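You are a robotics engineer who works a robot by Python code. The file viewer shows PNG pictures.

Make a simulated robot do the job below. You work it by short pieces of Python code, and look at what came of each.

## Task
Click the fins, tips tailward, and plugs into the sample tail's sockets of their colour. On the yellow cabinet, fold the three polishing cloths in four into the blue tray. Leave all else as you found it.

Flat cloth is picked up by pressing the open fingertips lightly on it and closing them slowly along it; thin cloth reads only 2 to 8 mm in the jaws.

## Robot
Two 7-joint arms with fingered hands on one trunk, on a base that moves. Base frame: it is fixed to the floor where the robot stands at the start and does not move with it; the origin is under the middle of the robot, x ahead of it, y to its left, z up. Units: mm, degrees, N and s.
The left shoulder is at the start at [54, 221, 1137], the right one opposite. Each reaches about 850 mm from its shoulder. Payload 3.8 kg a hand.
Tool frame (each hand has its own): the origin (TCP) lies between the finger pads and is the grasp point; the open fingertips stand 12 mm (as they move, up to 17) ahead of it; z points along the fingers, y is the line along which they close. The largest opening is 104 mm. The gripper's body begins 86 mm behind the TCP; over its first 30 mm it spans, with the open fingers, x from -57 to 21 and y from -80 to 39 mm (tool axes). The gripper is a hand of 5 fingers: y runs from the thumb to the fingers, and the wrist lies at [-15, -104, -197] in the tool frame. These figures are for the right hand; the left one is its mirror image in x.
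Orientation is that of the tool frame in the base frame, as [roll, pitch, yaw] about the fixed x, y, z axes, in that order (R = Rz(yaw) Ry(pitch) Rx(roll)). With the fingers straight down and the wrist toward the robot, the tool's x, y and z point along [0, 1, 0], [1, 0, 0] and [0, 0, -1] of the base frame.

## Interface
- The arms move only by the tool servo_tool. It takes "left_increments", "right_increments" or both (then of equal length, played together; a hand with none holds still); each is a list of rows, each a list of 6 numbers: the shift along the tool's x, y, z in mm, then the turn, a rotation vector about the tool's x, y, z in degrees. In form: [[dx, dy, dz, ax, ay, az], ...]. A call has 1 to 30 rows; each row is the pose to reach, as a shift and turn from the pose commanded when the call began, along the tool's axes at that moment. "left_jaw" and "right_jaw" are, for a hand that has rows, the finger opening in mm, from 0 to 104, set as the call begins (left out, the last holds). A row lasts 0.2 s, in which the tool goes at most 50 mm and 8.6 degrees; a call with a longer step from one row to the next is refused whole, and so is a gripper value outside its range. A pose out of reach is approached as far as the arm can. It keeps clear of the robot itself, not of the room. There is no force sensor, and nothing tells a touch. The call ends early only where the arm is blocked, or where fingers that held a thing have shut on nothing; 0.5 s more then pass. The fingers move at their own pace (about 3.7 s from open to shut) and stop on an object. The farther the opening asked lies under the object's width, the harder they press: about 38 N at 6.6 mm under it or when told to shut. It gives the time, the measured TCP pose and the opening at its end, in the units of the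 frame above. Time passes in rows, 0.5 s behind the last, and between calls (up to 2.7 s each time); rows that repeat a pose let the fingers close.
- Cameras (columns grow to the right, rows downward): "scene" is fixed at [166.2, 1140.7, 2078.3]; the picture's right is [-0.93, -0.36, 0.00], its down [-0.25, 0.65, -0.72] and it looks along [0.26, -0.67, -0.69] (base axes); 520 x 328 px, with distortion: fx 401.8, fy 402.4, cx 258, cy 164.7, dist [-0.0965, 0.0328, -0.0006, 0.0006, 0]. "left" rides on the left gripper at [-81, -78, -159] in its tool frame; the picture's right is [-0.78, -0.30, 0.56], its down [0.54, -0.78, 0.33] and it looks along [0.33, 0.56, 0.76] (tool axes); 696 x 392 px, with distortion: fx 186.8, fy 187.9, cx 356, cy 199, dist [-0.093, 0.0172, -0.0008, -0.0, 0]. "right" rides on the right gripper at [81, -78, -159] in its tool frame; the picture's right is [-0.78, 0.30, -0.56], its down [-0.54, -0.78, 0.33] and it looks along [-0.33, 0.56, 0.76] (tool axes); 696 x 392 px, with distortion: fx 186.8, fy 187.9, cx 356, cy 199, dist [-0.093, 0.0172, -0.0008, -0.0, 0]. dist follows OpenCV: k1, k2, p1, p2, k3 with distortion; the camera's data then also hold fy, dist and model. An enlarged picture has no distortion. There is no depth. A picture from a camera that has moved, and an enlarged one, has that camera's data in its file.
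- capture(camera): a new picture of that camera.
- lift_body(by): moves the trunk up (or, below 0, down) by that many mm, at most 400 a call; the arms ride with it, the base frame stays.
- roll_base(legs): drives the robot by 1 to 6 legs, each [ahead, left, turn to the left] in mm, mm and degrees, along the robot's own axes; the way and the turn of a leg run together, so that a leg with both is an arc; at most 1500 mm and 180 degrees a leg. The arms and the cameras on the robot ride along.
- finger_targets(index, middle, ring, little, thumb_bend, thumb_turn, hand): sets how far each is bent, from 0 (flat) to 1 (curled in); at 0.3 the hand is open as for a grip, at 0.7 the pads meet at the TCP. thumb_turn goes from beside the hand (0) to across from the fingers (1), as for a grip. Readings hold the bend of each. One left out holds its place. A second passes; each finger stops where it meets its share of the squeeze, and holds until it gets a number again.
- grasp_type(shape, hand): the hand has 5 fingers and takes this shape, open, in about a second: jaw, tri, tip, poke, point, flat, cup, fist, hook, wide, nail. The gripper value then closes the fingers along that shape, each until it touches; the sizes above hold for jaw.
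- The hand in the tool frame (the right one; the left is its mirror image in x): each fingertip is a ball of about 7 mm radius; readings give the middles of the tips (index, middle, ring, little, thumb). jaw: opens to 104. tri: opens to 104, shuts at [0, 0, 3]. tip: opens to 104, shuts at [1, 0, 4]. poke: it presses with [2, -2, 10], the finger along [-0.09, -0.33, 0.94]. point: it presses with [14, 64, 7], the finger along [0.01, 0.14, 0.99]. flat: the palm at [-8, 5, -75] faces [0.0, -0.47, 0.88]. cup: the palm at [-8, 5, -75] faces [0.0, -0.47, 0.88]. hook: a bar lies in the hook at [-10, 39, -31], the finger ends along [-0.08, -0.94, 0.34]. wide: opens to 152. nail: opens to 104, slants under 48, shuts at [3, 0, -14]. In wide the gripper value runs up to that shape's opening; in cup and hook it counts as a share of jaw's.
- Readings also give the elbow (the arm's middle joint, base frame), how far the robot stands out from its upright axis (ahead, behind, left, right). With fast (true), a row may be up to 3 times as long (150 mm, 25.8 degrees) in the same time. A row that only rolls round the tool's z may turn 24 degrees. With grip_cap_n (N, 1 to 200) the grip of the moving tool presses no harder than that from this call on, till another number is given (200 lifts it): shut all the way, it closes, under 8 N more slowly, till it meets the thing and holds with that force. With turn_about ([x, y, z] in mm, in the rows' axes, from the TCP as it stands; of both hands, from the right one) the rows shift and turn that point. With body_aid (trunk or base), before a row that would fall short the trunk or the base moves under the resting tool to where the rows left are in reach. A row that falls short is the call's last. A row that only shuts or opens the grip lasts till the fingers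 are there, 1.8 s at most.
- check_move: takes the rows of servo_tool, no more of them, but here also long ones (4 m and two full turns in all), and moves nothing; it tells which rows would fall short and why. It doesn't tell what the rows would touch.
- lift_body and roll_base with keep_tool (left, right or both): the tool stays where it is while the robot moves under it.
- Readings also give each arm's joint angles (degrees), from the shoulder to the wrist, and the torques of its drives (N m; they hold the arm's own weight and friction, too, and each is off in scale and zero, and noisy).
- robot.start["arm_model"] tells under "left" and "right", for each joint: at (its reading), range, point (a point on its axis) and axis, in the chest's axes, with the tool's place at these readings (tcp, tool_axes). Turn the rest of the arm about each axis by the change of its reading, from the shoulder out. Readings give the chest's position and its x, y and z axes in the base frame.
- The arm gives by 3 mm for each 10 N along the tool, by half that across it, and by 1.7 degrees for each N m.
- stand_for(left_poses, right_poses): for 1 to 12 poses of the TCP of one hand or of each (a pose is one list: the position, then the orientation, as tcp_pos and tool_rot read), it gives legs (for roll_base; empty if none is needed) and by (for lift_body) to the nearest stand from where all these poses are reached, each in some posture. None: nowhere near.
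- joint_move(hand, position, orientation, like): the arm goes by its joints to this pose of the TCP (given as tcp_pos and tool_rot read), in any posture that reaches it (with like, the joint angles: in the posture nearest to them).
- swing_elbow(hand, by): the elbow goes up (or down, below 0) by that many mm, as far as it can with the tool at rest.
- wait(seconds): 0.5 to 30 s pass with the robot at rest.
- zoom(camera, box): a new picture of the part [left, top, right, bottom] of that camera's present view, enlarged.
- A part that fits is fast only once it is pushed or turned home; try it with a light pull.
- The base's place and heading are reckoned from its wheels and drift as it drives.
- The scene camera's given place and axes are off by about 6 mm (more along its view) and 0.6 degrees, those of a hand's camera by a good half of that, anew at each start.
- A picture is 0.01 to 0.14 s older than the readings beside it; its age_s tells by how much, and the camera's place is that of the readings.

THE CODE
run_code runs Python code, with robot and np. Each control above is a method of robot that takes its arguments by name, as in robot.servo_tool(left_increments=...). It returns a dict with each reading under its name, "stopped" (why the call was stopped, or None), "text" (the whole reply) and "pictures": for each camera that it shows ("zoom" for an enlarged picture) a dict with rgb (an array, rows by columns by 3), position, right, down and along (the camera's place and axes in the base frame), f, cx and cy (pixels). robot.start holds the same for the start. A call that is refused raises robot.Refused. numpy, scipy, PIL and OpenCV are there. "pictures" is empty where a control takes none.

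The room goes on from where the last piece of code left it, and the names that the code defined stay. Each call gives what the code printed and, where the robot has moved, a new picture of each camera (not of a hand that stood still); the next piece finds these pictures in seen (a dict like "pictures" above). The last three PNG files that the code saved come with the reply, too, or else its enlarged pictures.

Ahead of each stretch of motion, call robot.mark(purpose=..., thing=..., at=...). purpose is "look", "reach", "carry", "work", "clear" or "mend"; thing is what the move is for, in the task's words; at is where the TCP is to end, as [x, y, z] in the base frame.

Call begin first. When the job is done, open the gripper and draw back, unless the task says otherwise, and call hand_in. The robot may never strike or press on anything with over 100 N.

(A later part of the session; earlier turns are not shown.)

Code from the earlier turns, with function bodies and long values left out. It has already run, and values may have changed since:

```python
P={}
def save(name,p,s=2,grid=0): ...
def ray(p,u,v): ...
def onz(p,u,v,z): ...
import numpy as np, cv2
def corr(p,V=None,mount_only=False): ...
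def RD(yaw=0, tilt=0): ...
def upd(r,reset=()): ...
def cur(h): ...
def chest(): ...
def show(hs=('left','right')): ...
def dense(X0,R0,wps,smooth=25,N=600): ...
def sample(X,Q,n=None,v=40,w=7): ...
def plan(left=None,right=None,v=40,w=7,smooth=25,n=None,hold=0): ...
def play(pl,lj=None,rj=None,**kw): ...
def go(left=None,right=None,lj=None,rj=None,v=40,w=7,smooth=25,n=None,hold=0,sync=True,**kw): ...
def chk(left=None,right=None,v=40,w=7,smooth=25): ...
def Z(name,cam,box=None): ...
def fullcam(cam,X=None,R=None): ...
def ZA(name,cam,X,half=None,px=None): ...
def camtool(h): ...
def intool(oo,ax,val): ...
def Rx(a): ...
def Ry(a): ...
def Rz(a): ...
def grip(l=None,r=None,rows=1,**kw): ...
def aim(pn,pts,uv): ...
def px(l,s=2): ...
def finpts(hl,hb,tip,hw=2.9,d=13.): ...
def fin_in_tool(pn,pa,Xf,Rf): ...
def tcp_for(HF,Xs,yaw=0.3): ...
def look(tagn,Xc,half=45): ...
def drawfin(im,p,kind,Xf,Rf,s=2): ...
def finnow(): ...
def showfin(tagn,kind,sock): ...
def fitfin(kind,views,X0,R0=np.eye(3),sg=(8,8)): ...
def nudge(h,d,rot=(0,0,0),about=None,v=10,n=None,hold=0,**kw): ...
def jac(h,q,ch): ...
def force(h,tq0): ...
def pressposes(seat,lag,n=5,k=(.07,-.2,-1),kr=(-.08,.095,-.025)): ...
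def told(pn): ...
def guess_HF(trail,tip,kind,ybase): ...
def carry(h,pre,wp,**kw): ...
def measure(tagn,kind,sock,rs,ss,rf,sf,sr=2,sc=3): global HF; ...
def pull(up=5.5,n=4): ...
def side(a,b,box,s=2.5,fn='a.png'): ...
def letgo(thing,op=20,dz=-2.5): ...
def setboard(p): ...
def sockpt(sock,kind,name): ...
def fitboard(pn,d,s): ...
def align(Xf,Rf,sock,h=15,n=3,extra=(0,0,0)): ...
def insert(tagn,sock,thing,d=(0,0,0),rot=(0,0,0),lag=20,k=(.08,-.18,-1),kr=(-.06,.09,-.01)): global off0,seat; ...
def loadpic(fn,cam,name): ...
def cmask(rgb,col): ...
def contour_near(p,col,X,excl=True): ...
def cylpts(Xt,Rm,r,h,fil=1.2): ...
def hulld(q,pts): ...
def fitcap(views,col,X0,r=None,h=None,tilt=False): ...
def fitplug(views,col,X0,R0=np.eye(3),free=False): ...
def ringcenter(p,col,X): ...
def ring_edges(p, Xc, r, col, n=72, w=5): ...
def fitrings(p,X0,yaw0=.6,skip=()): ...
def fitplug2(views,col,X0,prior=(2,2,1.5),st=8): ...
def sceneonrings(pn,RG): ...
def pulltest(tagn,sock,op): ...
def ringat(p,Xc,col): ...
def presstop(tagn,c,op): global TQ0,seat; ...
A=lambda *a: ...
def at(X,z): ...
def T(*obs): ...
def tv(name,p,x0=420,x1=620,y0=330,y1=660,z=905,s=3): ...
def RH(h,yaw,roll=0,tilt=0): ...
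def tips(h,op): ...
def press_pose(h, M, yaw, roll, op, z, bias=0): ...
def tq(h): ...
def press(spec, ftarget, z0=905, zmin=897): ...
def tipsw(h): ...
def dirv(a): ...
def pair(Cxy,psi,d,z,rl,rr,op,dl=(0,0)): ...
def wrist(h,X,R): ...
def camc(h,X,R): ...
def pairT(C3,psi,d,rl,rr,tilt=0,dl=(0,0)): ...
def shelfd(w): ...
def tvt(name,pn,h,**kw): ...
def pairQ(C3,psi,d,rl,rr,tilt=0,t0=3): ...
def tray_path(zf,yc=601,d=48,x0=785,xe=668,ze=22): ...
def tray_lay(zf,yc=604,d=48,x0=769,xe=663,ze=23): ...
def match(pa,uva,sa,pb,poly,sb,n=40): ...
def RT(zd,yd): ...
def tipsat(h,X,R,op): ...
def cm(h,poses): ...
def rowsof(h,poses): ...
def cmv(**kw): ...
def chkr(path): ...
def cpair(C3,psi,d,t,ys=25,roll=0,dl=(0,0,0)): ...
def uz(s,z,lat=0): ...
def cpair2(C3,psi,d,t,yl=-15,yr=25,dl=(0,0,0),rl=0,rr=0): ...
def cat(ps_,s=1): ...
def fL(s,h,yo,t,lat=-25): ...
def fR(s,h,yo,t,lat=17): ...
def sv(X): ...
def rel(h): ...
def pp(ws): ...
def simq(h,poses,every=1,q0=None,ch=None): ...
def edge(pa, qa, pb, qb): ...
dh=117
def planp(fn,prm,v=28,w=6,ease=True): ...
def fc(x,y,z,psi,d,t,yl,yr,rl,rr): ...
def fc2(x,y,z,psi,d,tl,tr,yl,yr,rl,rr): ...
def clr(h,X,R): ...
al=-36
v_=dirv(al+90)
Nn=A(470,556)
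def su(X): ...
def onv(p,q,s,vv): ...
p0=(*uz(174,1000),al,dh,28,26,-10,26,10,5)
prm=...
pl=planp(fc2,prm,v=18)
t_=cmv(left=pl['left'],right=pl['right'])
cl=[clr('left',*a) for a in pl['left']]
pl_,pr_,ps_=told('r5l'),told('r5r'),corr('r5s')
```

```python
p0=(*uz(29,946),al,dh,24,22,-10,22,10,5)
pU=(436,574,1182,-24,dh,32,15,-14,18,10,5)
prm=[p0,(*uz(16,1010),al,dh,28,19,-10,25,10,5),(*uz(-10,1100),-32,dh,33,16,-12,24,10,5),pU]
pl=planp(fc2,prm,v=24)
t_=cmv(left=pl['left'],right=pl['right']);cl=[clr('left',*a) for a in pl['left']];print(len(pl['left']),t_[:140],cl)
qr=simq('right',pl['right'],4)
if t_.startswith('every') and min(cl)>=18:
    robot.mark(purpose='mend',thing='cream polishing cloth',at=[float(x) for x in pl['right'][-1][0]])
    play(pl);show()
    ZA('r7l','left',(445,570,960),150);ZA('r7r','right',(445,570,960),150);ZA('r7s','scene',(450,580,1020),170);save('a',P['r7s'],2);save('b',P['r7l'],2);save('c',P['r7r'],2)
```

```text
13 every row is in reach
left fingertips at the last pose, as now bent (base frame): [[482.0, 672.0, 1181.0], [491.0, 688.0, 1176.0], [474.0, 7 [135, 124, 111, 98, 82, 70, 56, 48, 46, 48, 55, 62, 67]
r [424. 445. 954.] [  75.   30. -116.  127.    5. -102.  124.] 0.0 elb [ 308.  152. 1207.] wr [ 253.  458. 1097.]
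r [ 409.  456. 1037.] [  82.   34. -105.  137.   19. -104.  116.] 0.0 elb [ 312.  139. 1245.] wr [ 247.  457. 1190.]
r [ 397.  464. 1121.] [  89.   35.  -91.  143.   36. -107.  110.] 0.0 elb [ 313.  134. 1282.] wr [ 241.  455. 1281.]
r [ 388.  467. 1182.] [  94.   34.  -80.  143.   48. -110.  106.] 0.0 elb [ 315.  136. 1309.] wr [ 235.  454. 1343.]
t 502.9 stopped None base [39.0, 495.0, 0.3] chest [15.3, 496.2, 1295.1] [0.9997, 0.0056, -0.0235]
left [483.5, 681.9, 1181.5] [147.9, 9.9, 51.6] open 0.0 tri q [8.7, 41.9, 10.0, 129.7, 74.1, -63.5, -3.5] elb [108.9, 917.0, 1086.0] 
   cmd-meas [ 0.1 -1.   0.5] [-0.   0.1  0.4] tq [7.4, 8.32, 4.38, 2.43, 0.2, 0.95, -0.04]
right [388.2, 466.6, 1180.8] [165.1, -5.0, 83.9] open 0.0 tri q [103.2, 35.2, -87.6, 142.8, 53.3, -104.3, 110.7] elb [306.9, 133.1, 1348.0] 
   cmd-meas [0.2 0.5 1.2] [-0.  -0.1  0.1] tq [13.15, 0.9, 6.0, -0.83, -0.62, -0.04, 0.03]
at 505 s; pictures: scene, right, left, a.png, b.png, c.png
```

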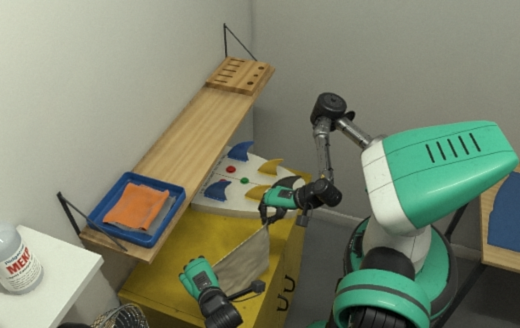

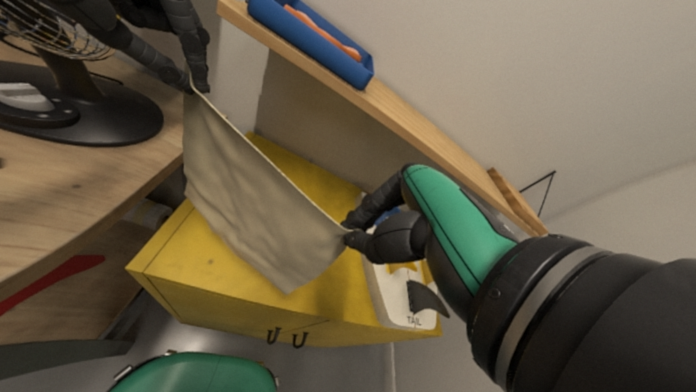

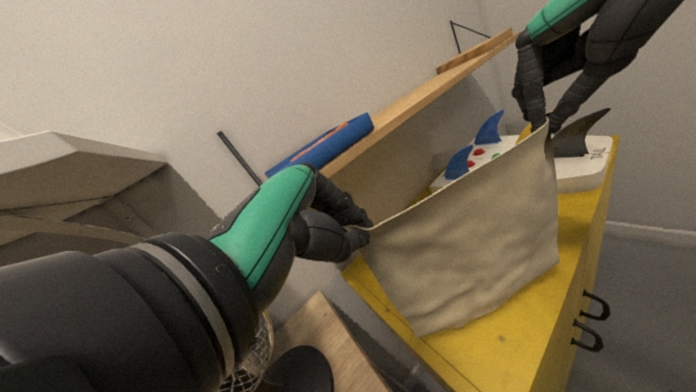

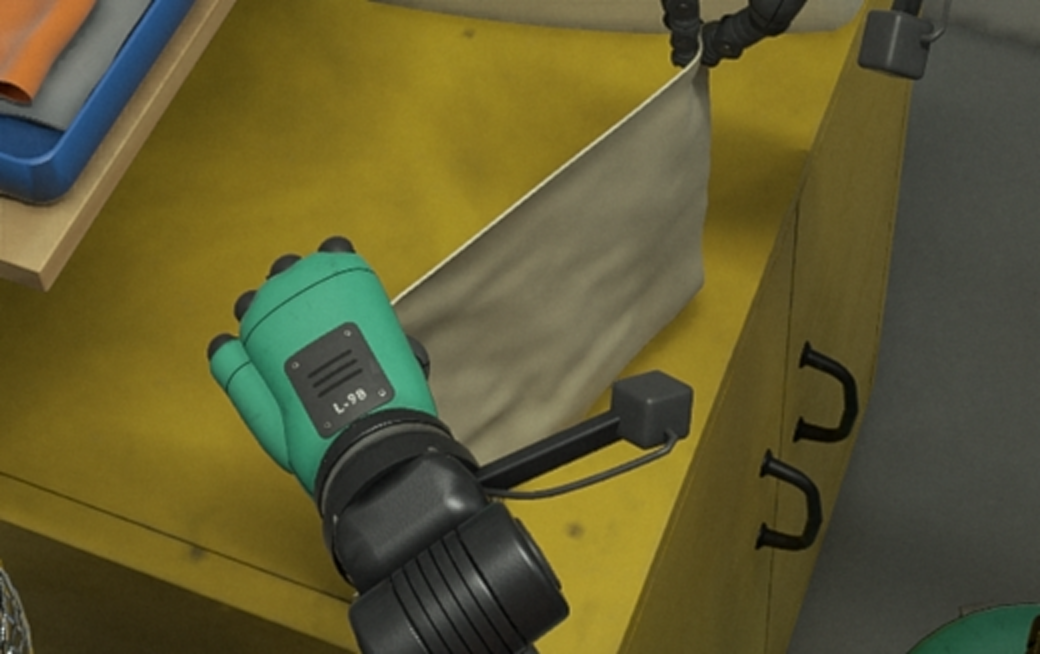

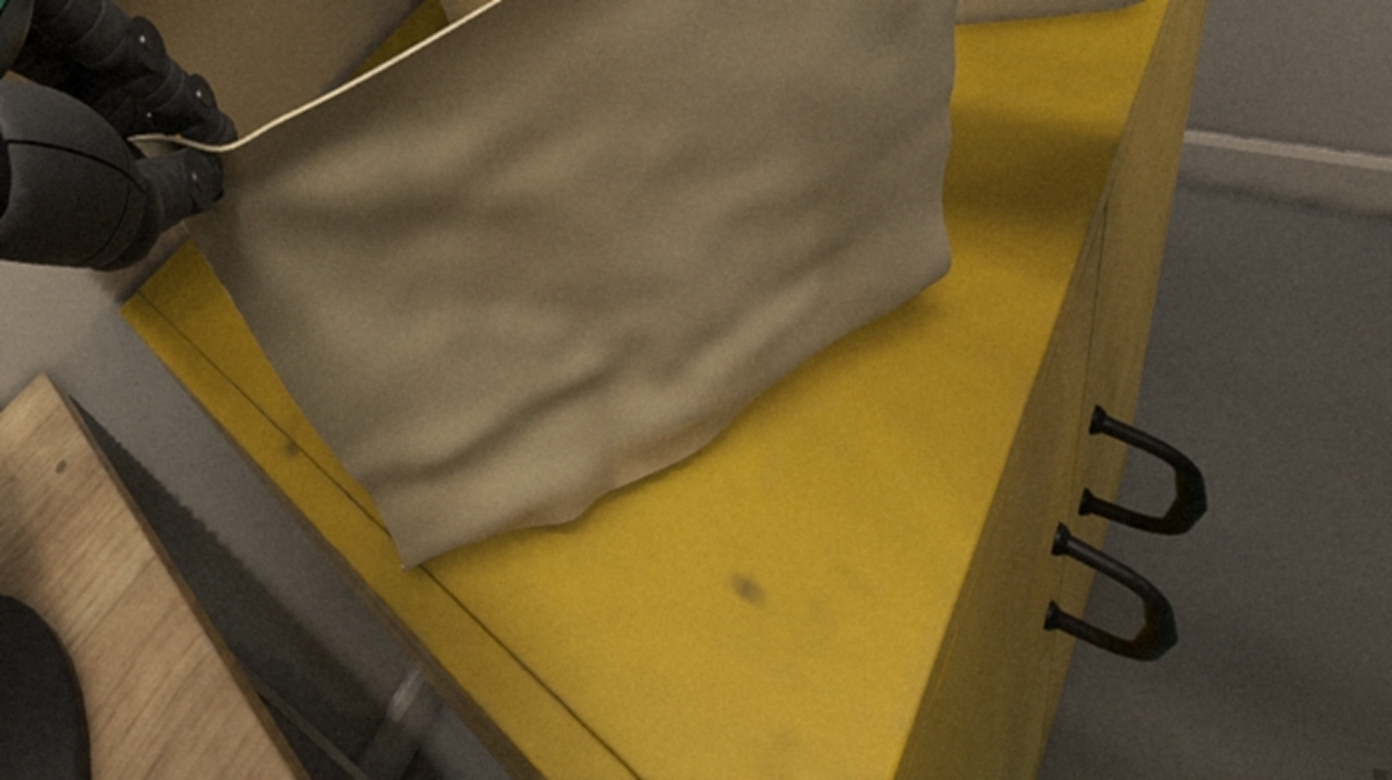

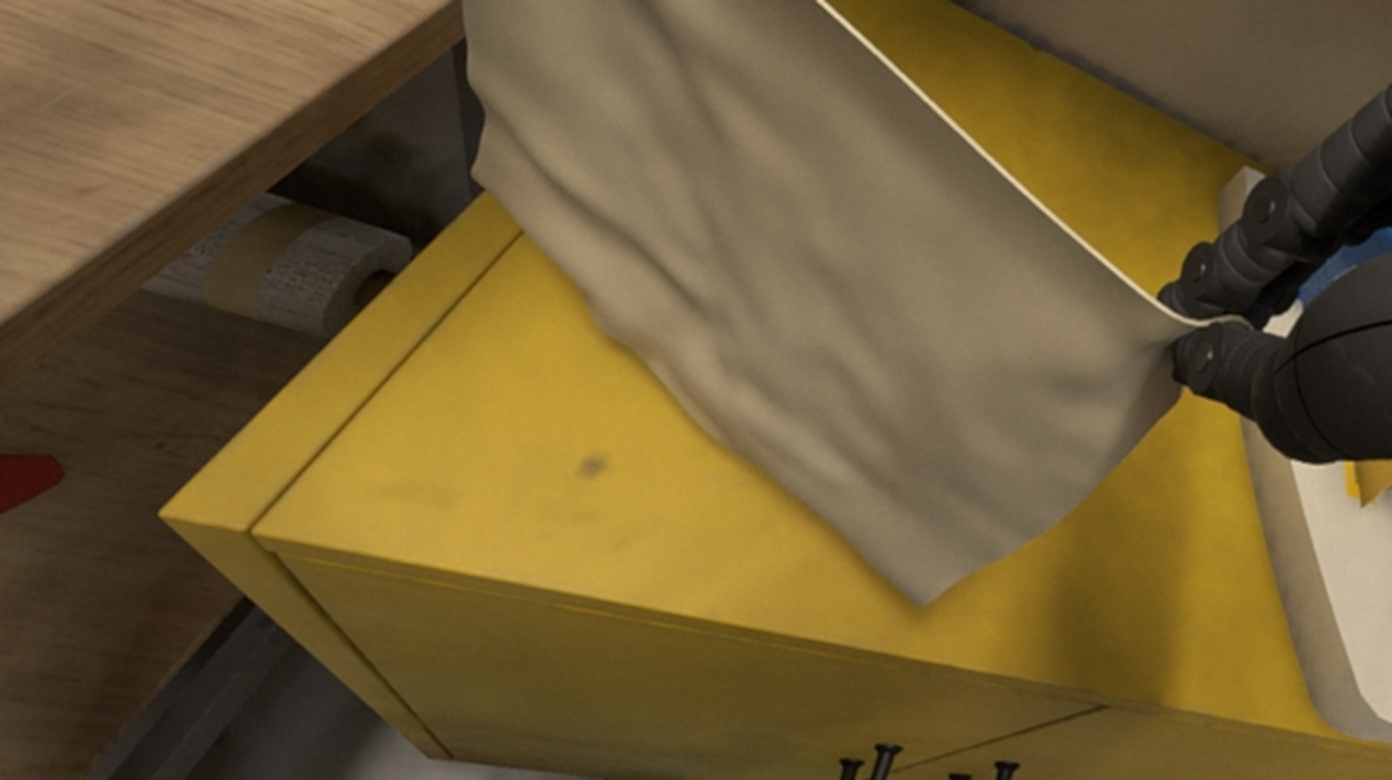

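```python
pl_,pr_,ps_=told('r7l'),told('r7r'),corr('r7s')
print('hem R',T((pl_,(950,270),2),(pr_,(925,607),2),(ps_,(703,284),2)))
print('hem L',T((pl_,(407,568),2),(pr_,(472,177),2)))
print('hem m',T((pl_,(572,521),2),(pr_,(607,333),2)),T((pl_,(705,448),2),(pr_,(712,436),2)))
ZA('r8l','left',(495,690,935),45);ZA('r8r','right',(385,452,930),45);ZA('r8s','scene',(392,465,935),50)
save('a',P['r8s'],2);save('b',P['r8l'],2);save('c',P['r8r'],2)
```

```text
hem R (array([383.2, 462.6, 943.3]), [2.9, 7.6, 5.1])
hem L (array([490.5, 701.7, 953.5]), [1.7, 1.7])
hem m (array([463.6, 634.3, 912.6]), [0.1, 0.1]) (array([433.6, 573.9, 913.8]), [1.9, 1.9])
at 505 s; pictures: a.png, b.png, c.png
```

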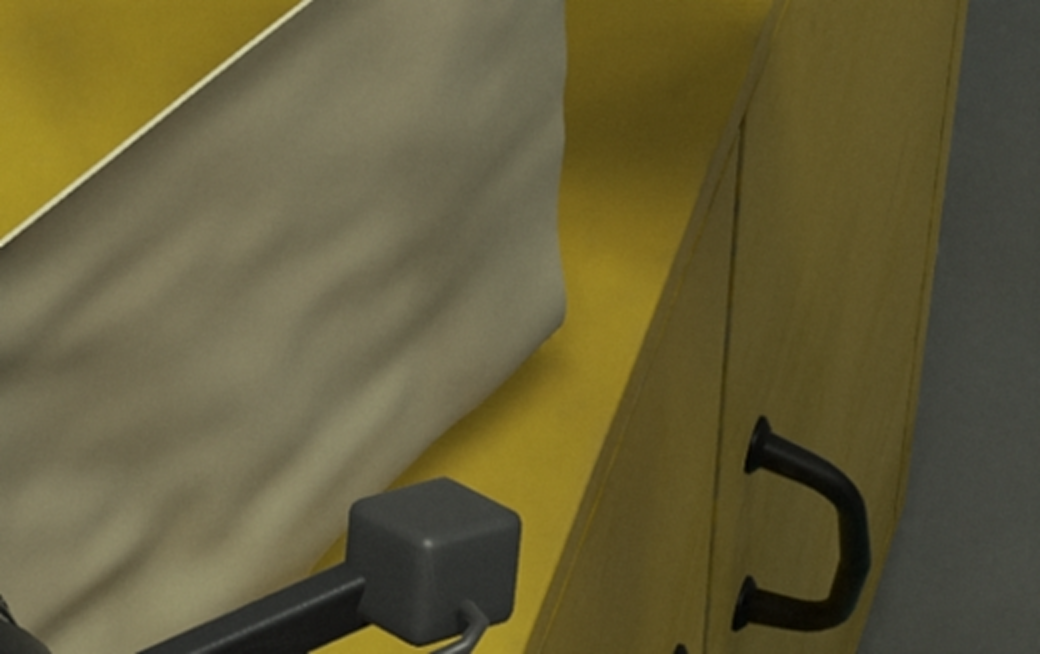

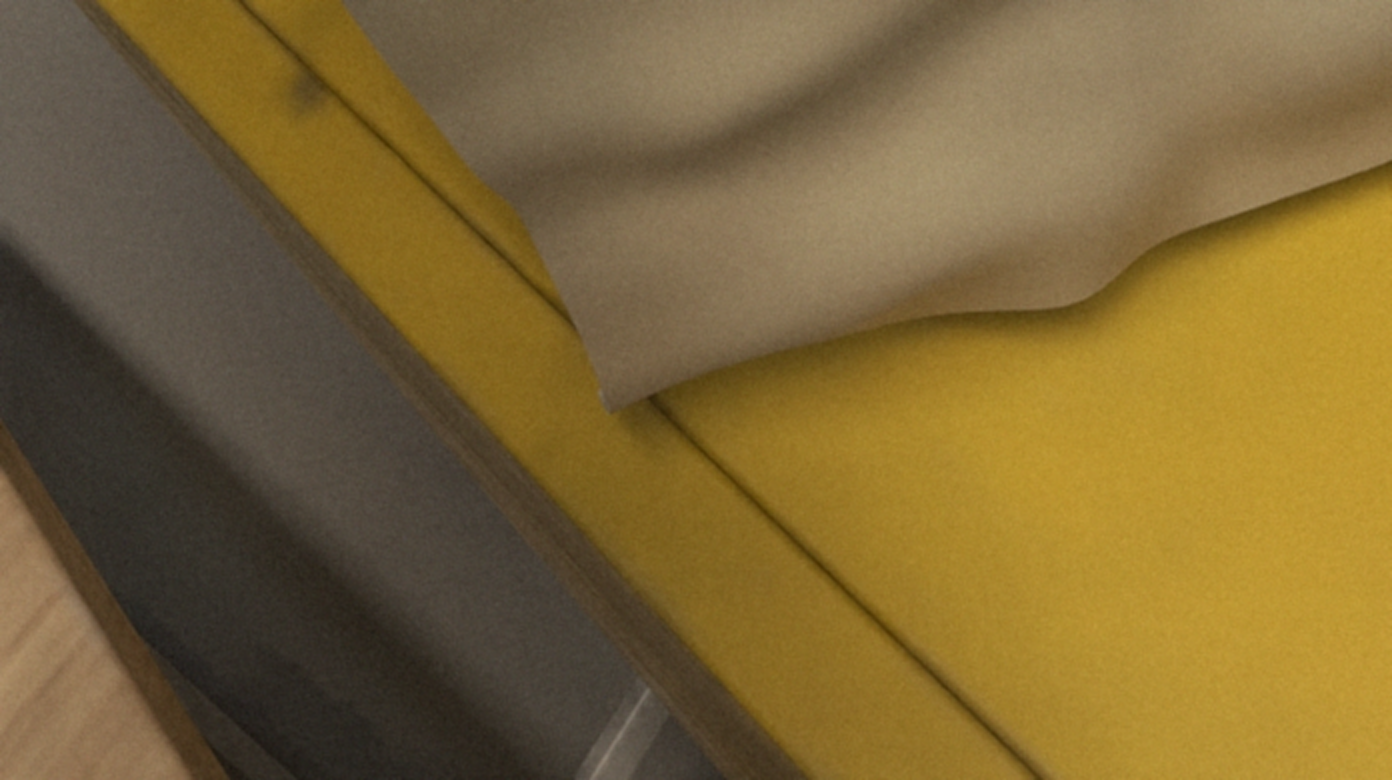

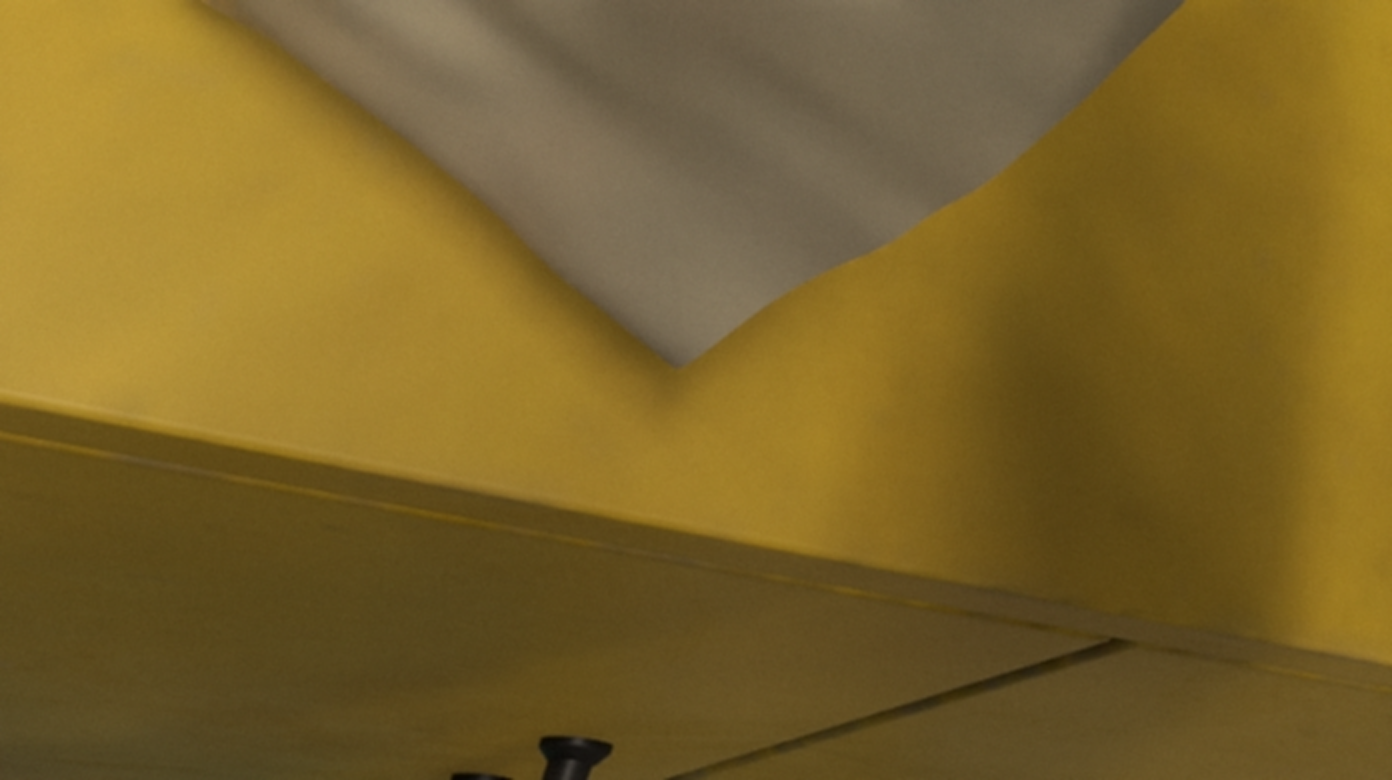

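```python
print(su(pU[:2]))
prm=[pU,(*uz(5,1160,-3),-26,dh,44,16,-14,20,10,5),(*uz(42,1136,-2),-28,dh,52,18,-13,22,10,5),(*uz(85,1100),-32,dh,48,21,-11,24,10,5),(*uz(135,1055),al,dh,38,24,-10,26,10,5),(*uz(188,1003),al,dh,29,26,-10,26,10,5)]
pl=planp(fc2,prm,v=16)
t_=cmv(left=pl['left'],right=pl['right']);cl=[clr('left',*a) for a in pl['left']];print(len(pl['left']),t_[:140],cl)
ql=simq('left',pl['left'],3);qr=simq('right',pl['right'],4)
```

```text
[-38.1, -5.4]
22 every row is in reach
left fingertips at the last pose, as now bent (base frame): [[688.0, 531.0, 1001.0], [699.0, 546.0, 997.0], [691.0, 58 [63, 56, 46, 37, 31, 28, 22, 20, 19, 20, 26, 30, 35, 39, 37, 38, 42, 42, 42, 42, 43, 44]
l [ 488.  678. 1180.] [  8.  41.   9. 129.  73. -62.  -4.] 0.0 elb [ 109.  913. 1082.] wr [ 355.  825. 1283.]
l [ 520.  658. 1162.] [  7.  34.   5. 125.  72. -51. -15.] 0.0 elb [ 105.  881. 1056.] wr [ 376.  814. 1231.]
l [ 553.  636. 1139.] [  7.  26.   0. 117.  77. -41. -29.] 0.0 elb [ 108.  846. 1036.] wr [ 402.  796. 1176.]
l [ 586.  615. 1113.] [ 13.  24.  -5. 108.  77. -41. -33.] 0.0 elb [ 137.  832. 1037.] wr [ 440.  778. 1157.]
l [ 616.  594. 1086.] [ 21.  22. -10.  97.  76. -44. -36.] 0.0 elb [ 173.  820. 1047.] wr [ 481.  762. 1147.]
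l [ 646.  573. 1058.] [ 30.  19. -16.  86.  74. -47. -37.] 0.0 elb [ 212.  806. 1064.] wr [ 526.  741. 1143.]
l [ 672.  554. 1026.] [ 37.  15. -20.  73.  71. -48. -38.] 0.0 elb [ 244.  785. 1081.] wr [ 562.  716. 1131.]
l [ 691.  540. 1003.] [ 43.  12. -22.  62.  70. -48. -41.] 0.0 elb [ 265.  766. 1097.] wr [ 587.  699. 1120.]
r [ 392.  465. 1180.] [ 103.   36.  -88.  143.   53. -104.  110.] 0.0 elb [ 306.  129. 1347.] wr [ 238.  452. 1341.]
r [ 427.  441. 1155.] [101.  43. -94. 141.  44. -96. 106.] 0.0 elb [ 289.  100. 1331.] wr [ 270.  428. 1313.]
r [ 460.  418. 1122.] [  98.   47. -100.  139.   32.  -91.  105.] 0.0 elb [ 277.   83. 1313.] wr [ 295.  409. 1272.]
r [ 487.  399. 1086.] [  94.   48. -106.  135.   22.  -88.  107.] 0.0 elb [ 274.   78. 1295.] wr [ 314.  398. 1228.]
r [ 517.  377. 1047.] [  90.   49. -110.  129.   13.  -82.  110.] 0.0 elb [ 270.   74. 1279.] wr [ 339.  381. 1182.]
r [ 550.  353. 1007.] [  86.   49. -114.  121.    6.  -75.  112.] 0.0 elb [ 266.   72. 1265.] wr [ 369.  358. 1137.]
r [ 553.  351. 1003.] [  86.   49. -114.  120.    5.  -74.  112.] 0.0 elb [ 266.   73. 1263.] wr [ 372.  356. 1133.]
at 505 s; pictures: scene
```

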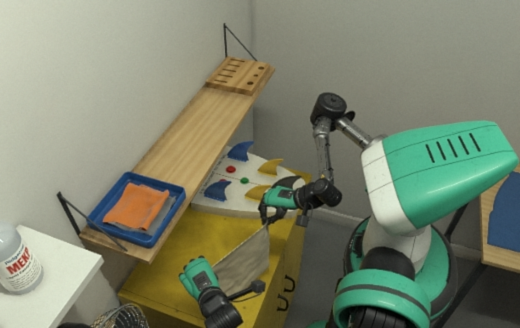

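```python
robot.mark(purpose='work',thing='cream polishing cloth',at=[553,351,1003])
play(pl);show()
ZA('s5s','scene',(500,530,915),140);save('a',P['s5s'],2)
ZA('s6s','scene',(430,490,905),65);save('b',P['s6s'],2)
```

```text
t 509.4 stopped None base [39.0, 495.0, 0.3] chest [15.5, 496.3, 1294.6] [0.9997, 0.0056, -0.0238]
left [690.8, 540.1, 1002.0] [151.2, 9.8, 44.0] open 0.0 tri q [43.0, 12.2, -23.6, 62.8, 71.0, -47.9, -40.8] elb [265.0, 769.1, 1096.9] 
   cmd-meas [0.1 0.1 1. ] [-0.3  0.   0. ] tq [15.62, 0.54, 3.11, 6.4, 0.73, 0.7, 0.08]
right [552.8, 350.4, 1001.0] [154.4, -4.7, 80.2] open 0.0 tri q [85.0, 49.8, -112.5, 120.0, 5.3, -73.7, 111.2] elb [263.9, 71.0, 1259.0] 
   cmd-meas [0.5 0.4 2. ] [ 0.2 -0.4 -0.2] tq [15.51, 1.21, 7.36, 1.54, -0.76, -0.05, 0.05]
at 510 s; pictures: scene, right, left, a.png, b.png
```

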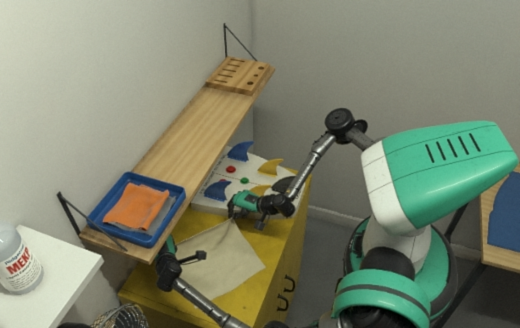

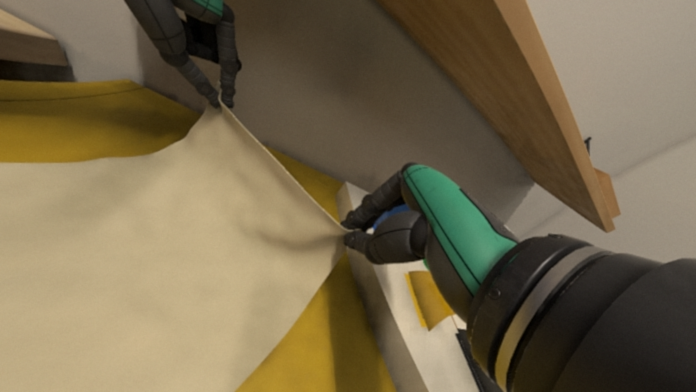

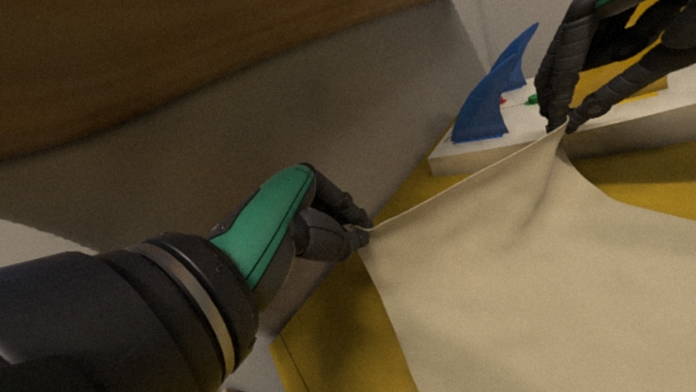

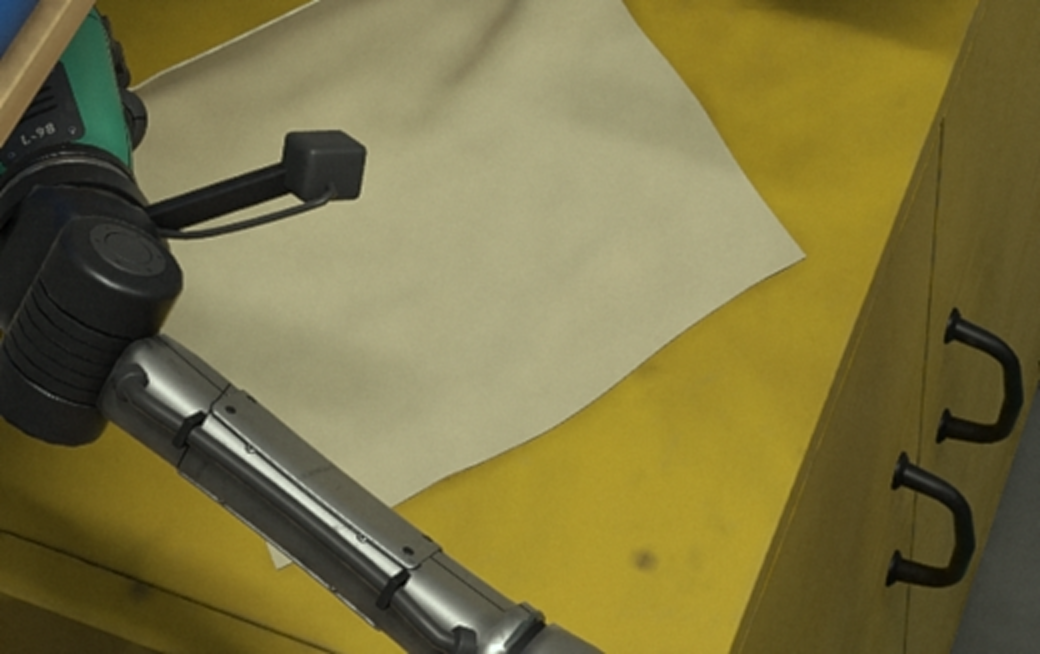

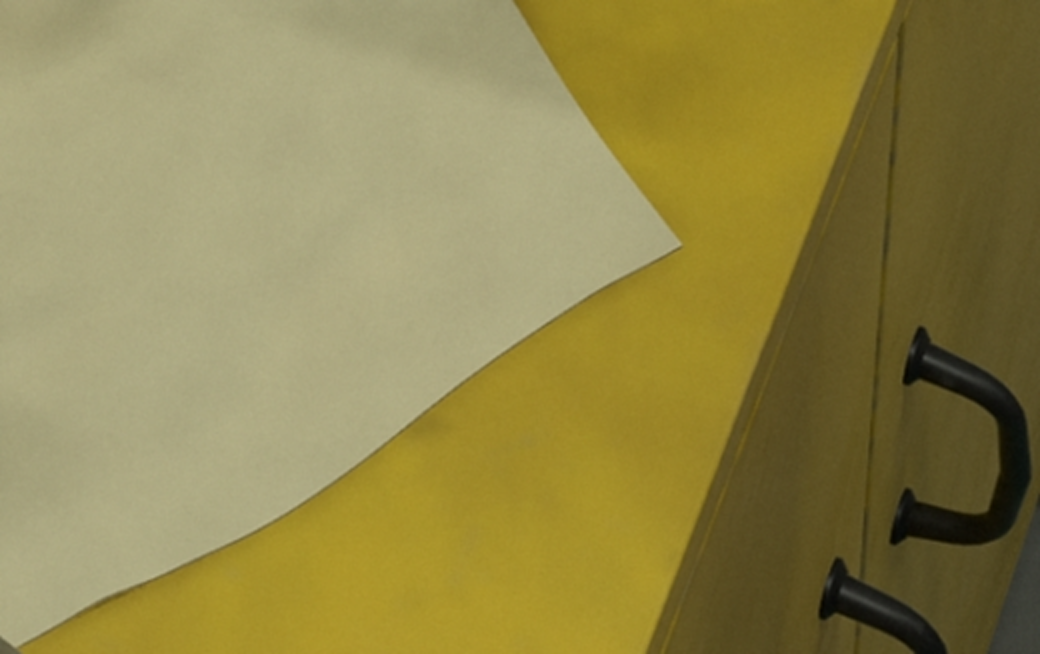

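```python
ps_=corr('s5s')
cR=onz(ps_,*px((806,257),2),905);cL=onz(ps_,*px((276,569),2),905)
print(cR,cL,su(cR),su(cL),[su(onz(ps_,*px(q,2),905)) for q in [(680,335),(550,430),(440,482)]])
dv=(cL-cR)[:2];al2=np.degrees(np.arctan2(dv[1],dv[0]))-90;Nm=((cL+cR)/2)[:2]+A(0,2.5);print(al2,Nm,np.linalg.norm(dv))
def uz2(s,z,lat=0): return np.append(Nm+s*dirv(al2)+lat*dirv(al2+90),z)
p0=(*uz(188,1003),al,dh,29,26,-10,26,10,5)
prm=[p0,(*uz(155,1014),al,dh,28,25,-10,26,10,5),(*uz2(112,1014),(al+al2)/2,dh,27,24,-10,25,10,5),(*uz2(74,998),al2,dh,26,23,-10,24,10,5),(*uz2(46,970),al2,dh,25,22,-10,23,10,5),(*uz2(28,944),al2,dh,24,22,-10,22,10,5)]
pl=planp(fc2,prm,v=18)
t_=cmv(left=pl['left'],right=pl['right']);cl=[clr('left',*a) for a in pl['left']];print(len(pl['left']),t_[:40],cl)
if t_.startswith('every') and min(cl)>=18 and abs(al2-al)<8:
    robot.mark(purpose='work',thing='cream polishing cloth',at=[float(x) for x in pl['right'][-1][0]])
    play(pl);show()
    Z('s7l','left');Z('s7r','right');ZA('s7s','scene',(510,520,920),140);save('a',P['s7s'],2);save('b',P['s7l'],2);save('c',P['s7r'],2)
```

```text
[395.2 451.  905. ] [555.1 666.6 905. ] [1.2, -128.9] [3.8, 139.5] [[0.2, -60.0], [-6.5, 11.7], [-0.8, 63.2]]
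-36.56252438380103 [475.15 561.3 ] 268.4238625755915
13 every row is in reach
left fingertips at [42, 39, 39, 44, 50, 55, 66, 78, 92, 107, 121, 132, 137]
t 512.6 stopped None base [39.0, 495.0, 0.3] chest [15.6, 496.4, 1293.9] [0.9997, 0.0056, -0.0241]
left [567.6, 639.6, 943.2] [155.8, 9.7, 43.2] open 0.0 tri q [17.5, 29.9, -15.9, 90.6, 76.5, -52.0, -40.0] elb [151.9, 857.2, 1053.9] 
   cmd-meas [-0.3 -1.   0.8] [-0.1  0.4  0.2] tq [11.71, 6.67, 4.68, 5.41, 0.57, 0.66, 0.05]
right [427.2, 450.2, 943.0] [158.0, -5.0, 75.5] open 0.0 tri q [73.3, 28.4, -115.3, 124.0, 4.5, -102.1, 124.6] elb [309.8, 160.8, 1197.9] 
   cmd-meas [0.7 0.4 1. ] [ 0.   0.  -0.1] tq [14.17, 0.06, 6.0, 2.81, -0.38, -0.29, -0.06]
at 513 s; pictures: scene, right, left, a.png, b.png, c.png
```

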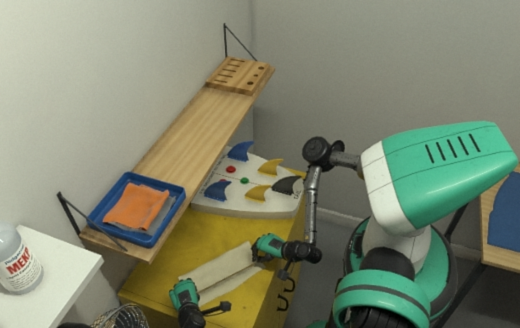

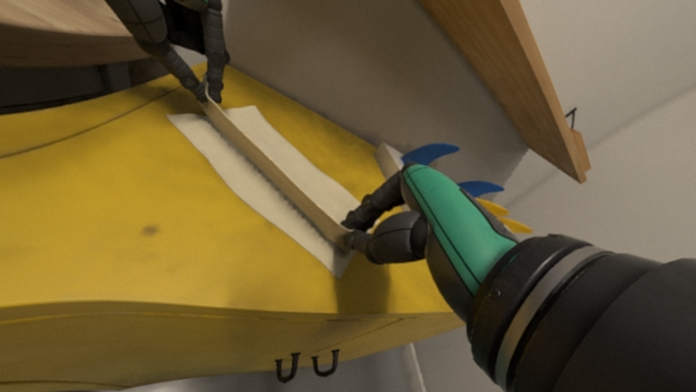

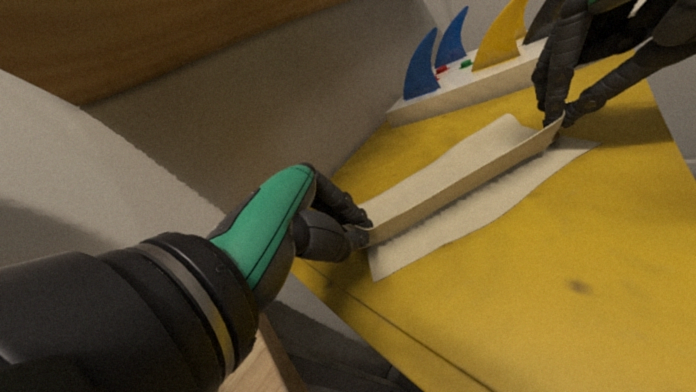

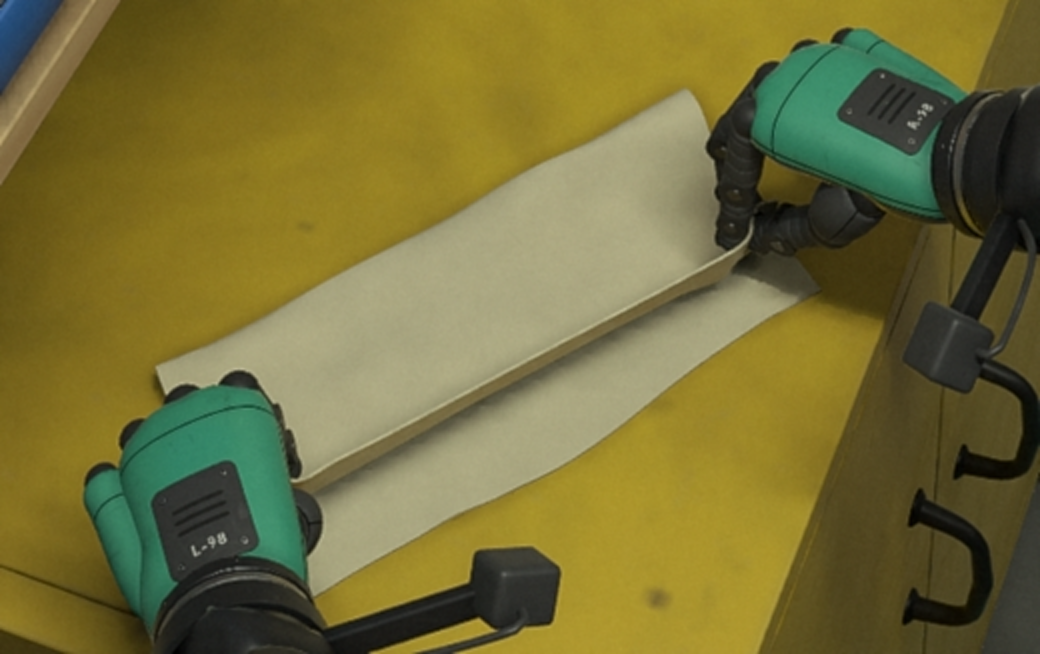

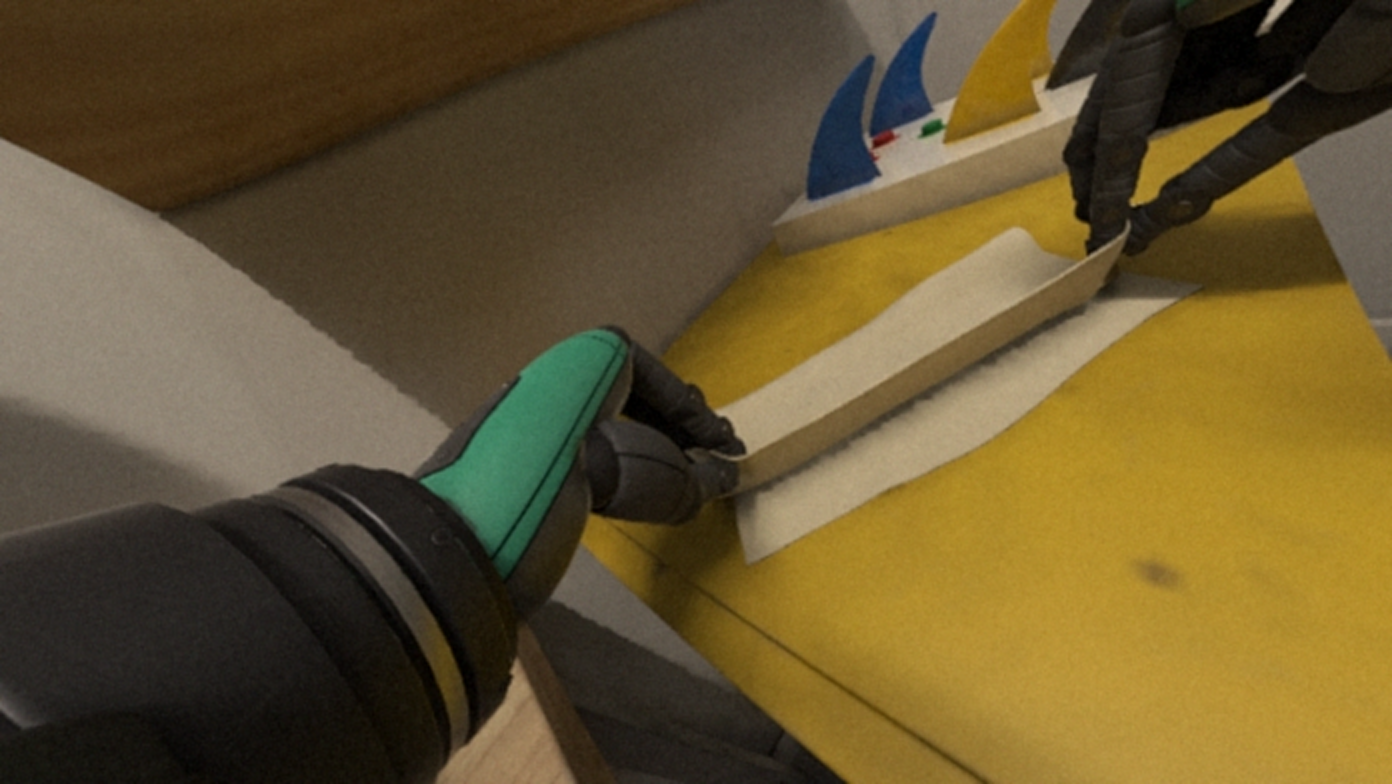

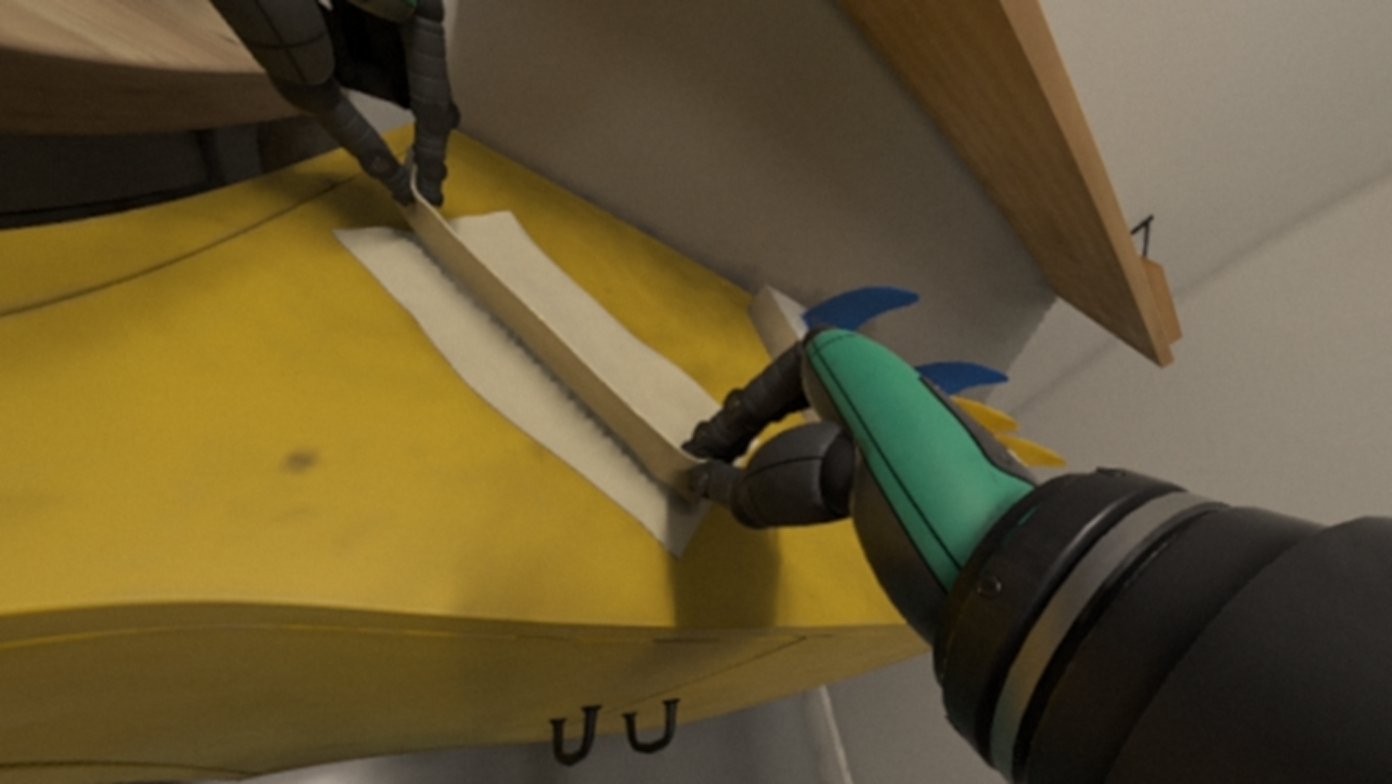

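```python
pl_,pr_,ps_=told('s7l'),told('s7r'),corr('s7s')
def su2(X): d_=np.array(X)[:2]-Nm;return np.round([d_@dirv(al2),d_@dirv(al2+90)],1).tolist()
print('fold S',[su2(onz(ps_,*px(q,2),913)) for q in [(688,90),(550,160),(400,243),(250,323),(157,366)]])
print('hem S',[su2(onz(ps_,*px(q,2),905)) for q in [(822,290),(690,372),(560,467),(440,523),(315,595)]])
X=T((pl_,(1018,228),2),(ps_,(688,90),2));print('fold R',X,su2(X[0]))
X=T((pr_,(511,211),2),(ps_,(157,366),2));print('fold L',X,su2(X[0]))
print('L corner told',su2(onz(pl_,*px((748,564),2),905)),'R corner told',su2(onz(pr_,*px((679,558),2),905)))
print(su2(cur('left')[0]),su2(cur('right')[0]))
```

```text
fold S [[121.2, -141.8], [123.6, -67.9], [123.0, 11.0], [123.8, 85.7], [127.2, 129.1]]
hem S [[1.6, -136.7], [-0.3, -65.5], [-7.7, 5.0], [-1.7, 60.3], [-1.0, 118.9]]
fold R (array([482.8, 378.5, 917.2]), [3.9, 3.9]) [115.0, -142.3]
fold L (array([650.9, 593. , 920.2]), [0.4, 0.4]) [122.3, 130.2]
L corner told [-3.5, 131.1] R corner told [3.7, -136.9]
[27.6, 118.0] [27.7, -117.8]
at 513 s; pictures: none, as the robot has not moved
```

```python
p0=(*uz2(28,944),al2,dh,24,22,-10,22,10,5)
pE=(*uz2(16,923.5),al2,dh+0.5,11,11,-10,22,8,5)
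pl=planp(fc2,[p0,(*uz2(20,933),al2,dh,18,17,-10,22,9,5),pE],v=9,w=4,ease=False)
print(len(pl['left']),cmv(**pl))
play(pl)
ZA('s8s','scene',(510,520,920),140);save('a',P['s8s'],2)
ZA('s8l','left',uz2(20,910,-90),70);ZA('s8r','right',uz2(20,910,90),70);save('b',P['s8l'],2);save('c',P['s8r'],2);show()
```

```text
4 every row is in reach
left fingertips at the last pose, as now bent (base frame): [[554.0, 638.0, 920.0], [566.0, 653.0, 917.0], [571.0, 682.0, 982.0], [579.0, 692.0, 985.0], [555.0, 650.0, 919.0]]
right fingertips at the last pose, as now bent (base frame): [[422.0, 465.0, 920.0], [419.0, 449.0, 918.0], [393.0, 431.0, 984.0], [387.0, 420.0, 988.0], [412.0, 458.0, 919.0]]
t 513.9 stopped None base [39.0, 495.0, 0.3] chest [15.5, 496.2, 1294.0] [0.9997, 0.0056, -0.024]
left [557.6, 646.4, 923.2] [168.9, 8.0, 43.3] open 0.0 tri q [23.2, 31.8, -22.4, 89.4, 67.2, -59.6, -31.0] elb [172.9, 863.0, 1067.9] 
   cmd-meas [ 0.4 -0.3  0.3] [0.1 0.1 0.1] tq [11.34, 6.86, 5.2, 4.83, 0.32, 0.6, -0.05]
right [417.5, 457.2, 922.2] [169.0, -5.1, 75.6] open 0.0 tri q [71.7, 30.9, -110.8, 123.0, 13.3, -94.1, 121.2] elb [302.9, 149.9, 1194.1] 
   cmd-meas [0.5 0.2 1.3] [-0.1  0.  -0.2] tq [14.34, 0.56, 5.49, 3.04, -0.26, -0.18, -0.08]
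at 514 s; pictures: scene, right, left, a.png, b.png, c.png
```

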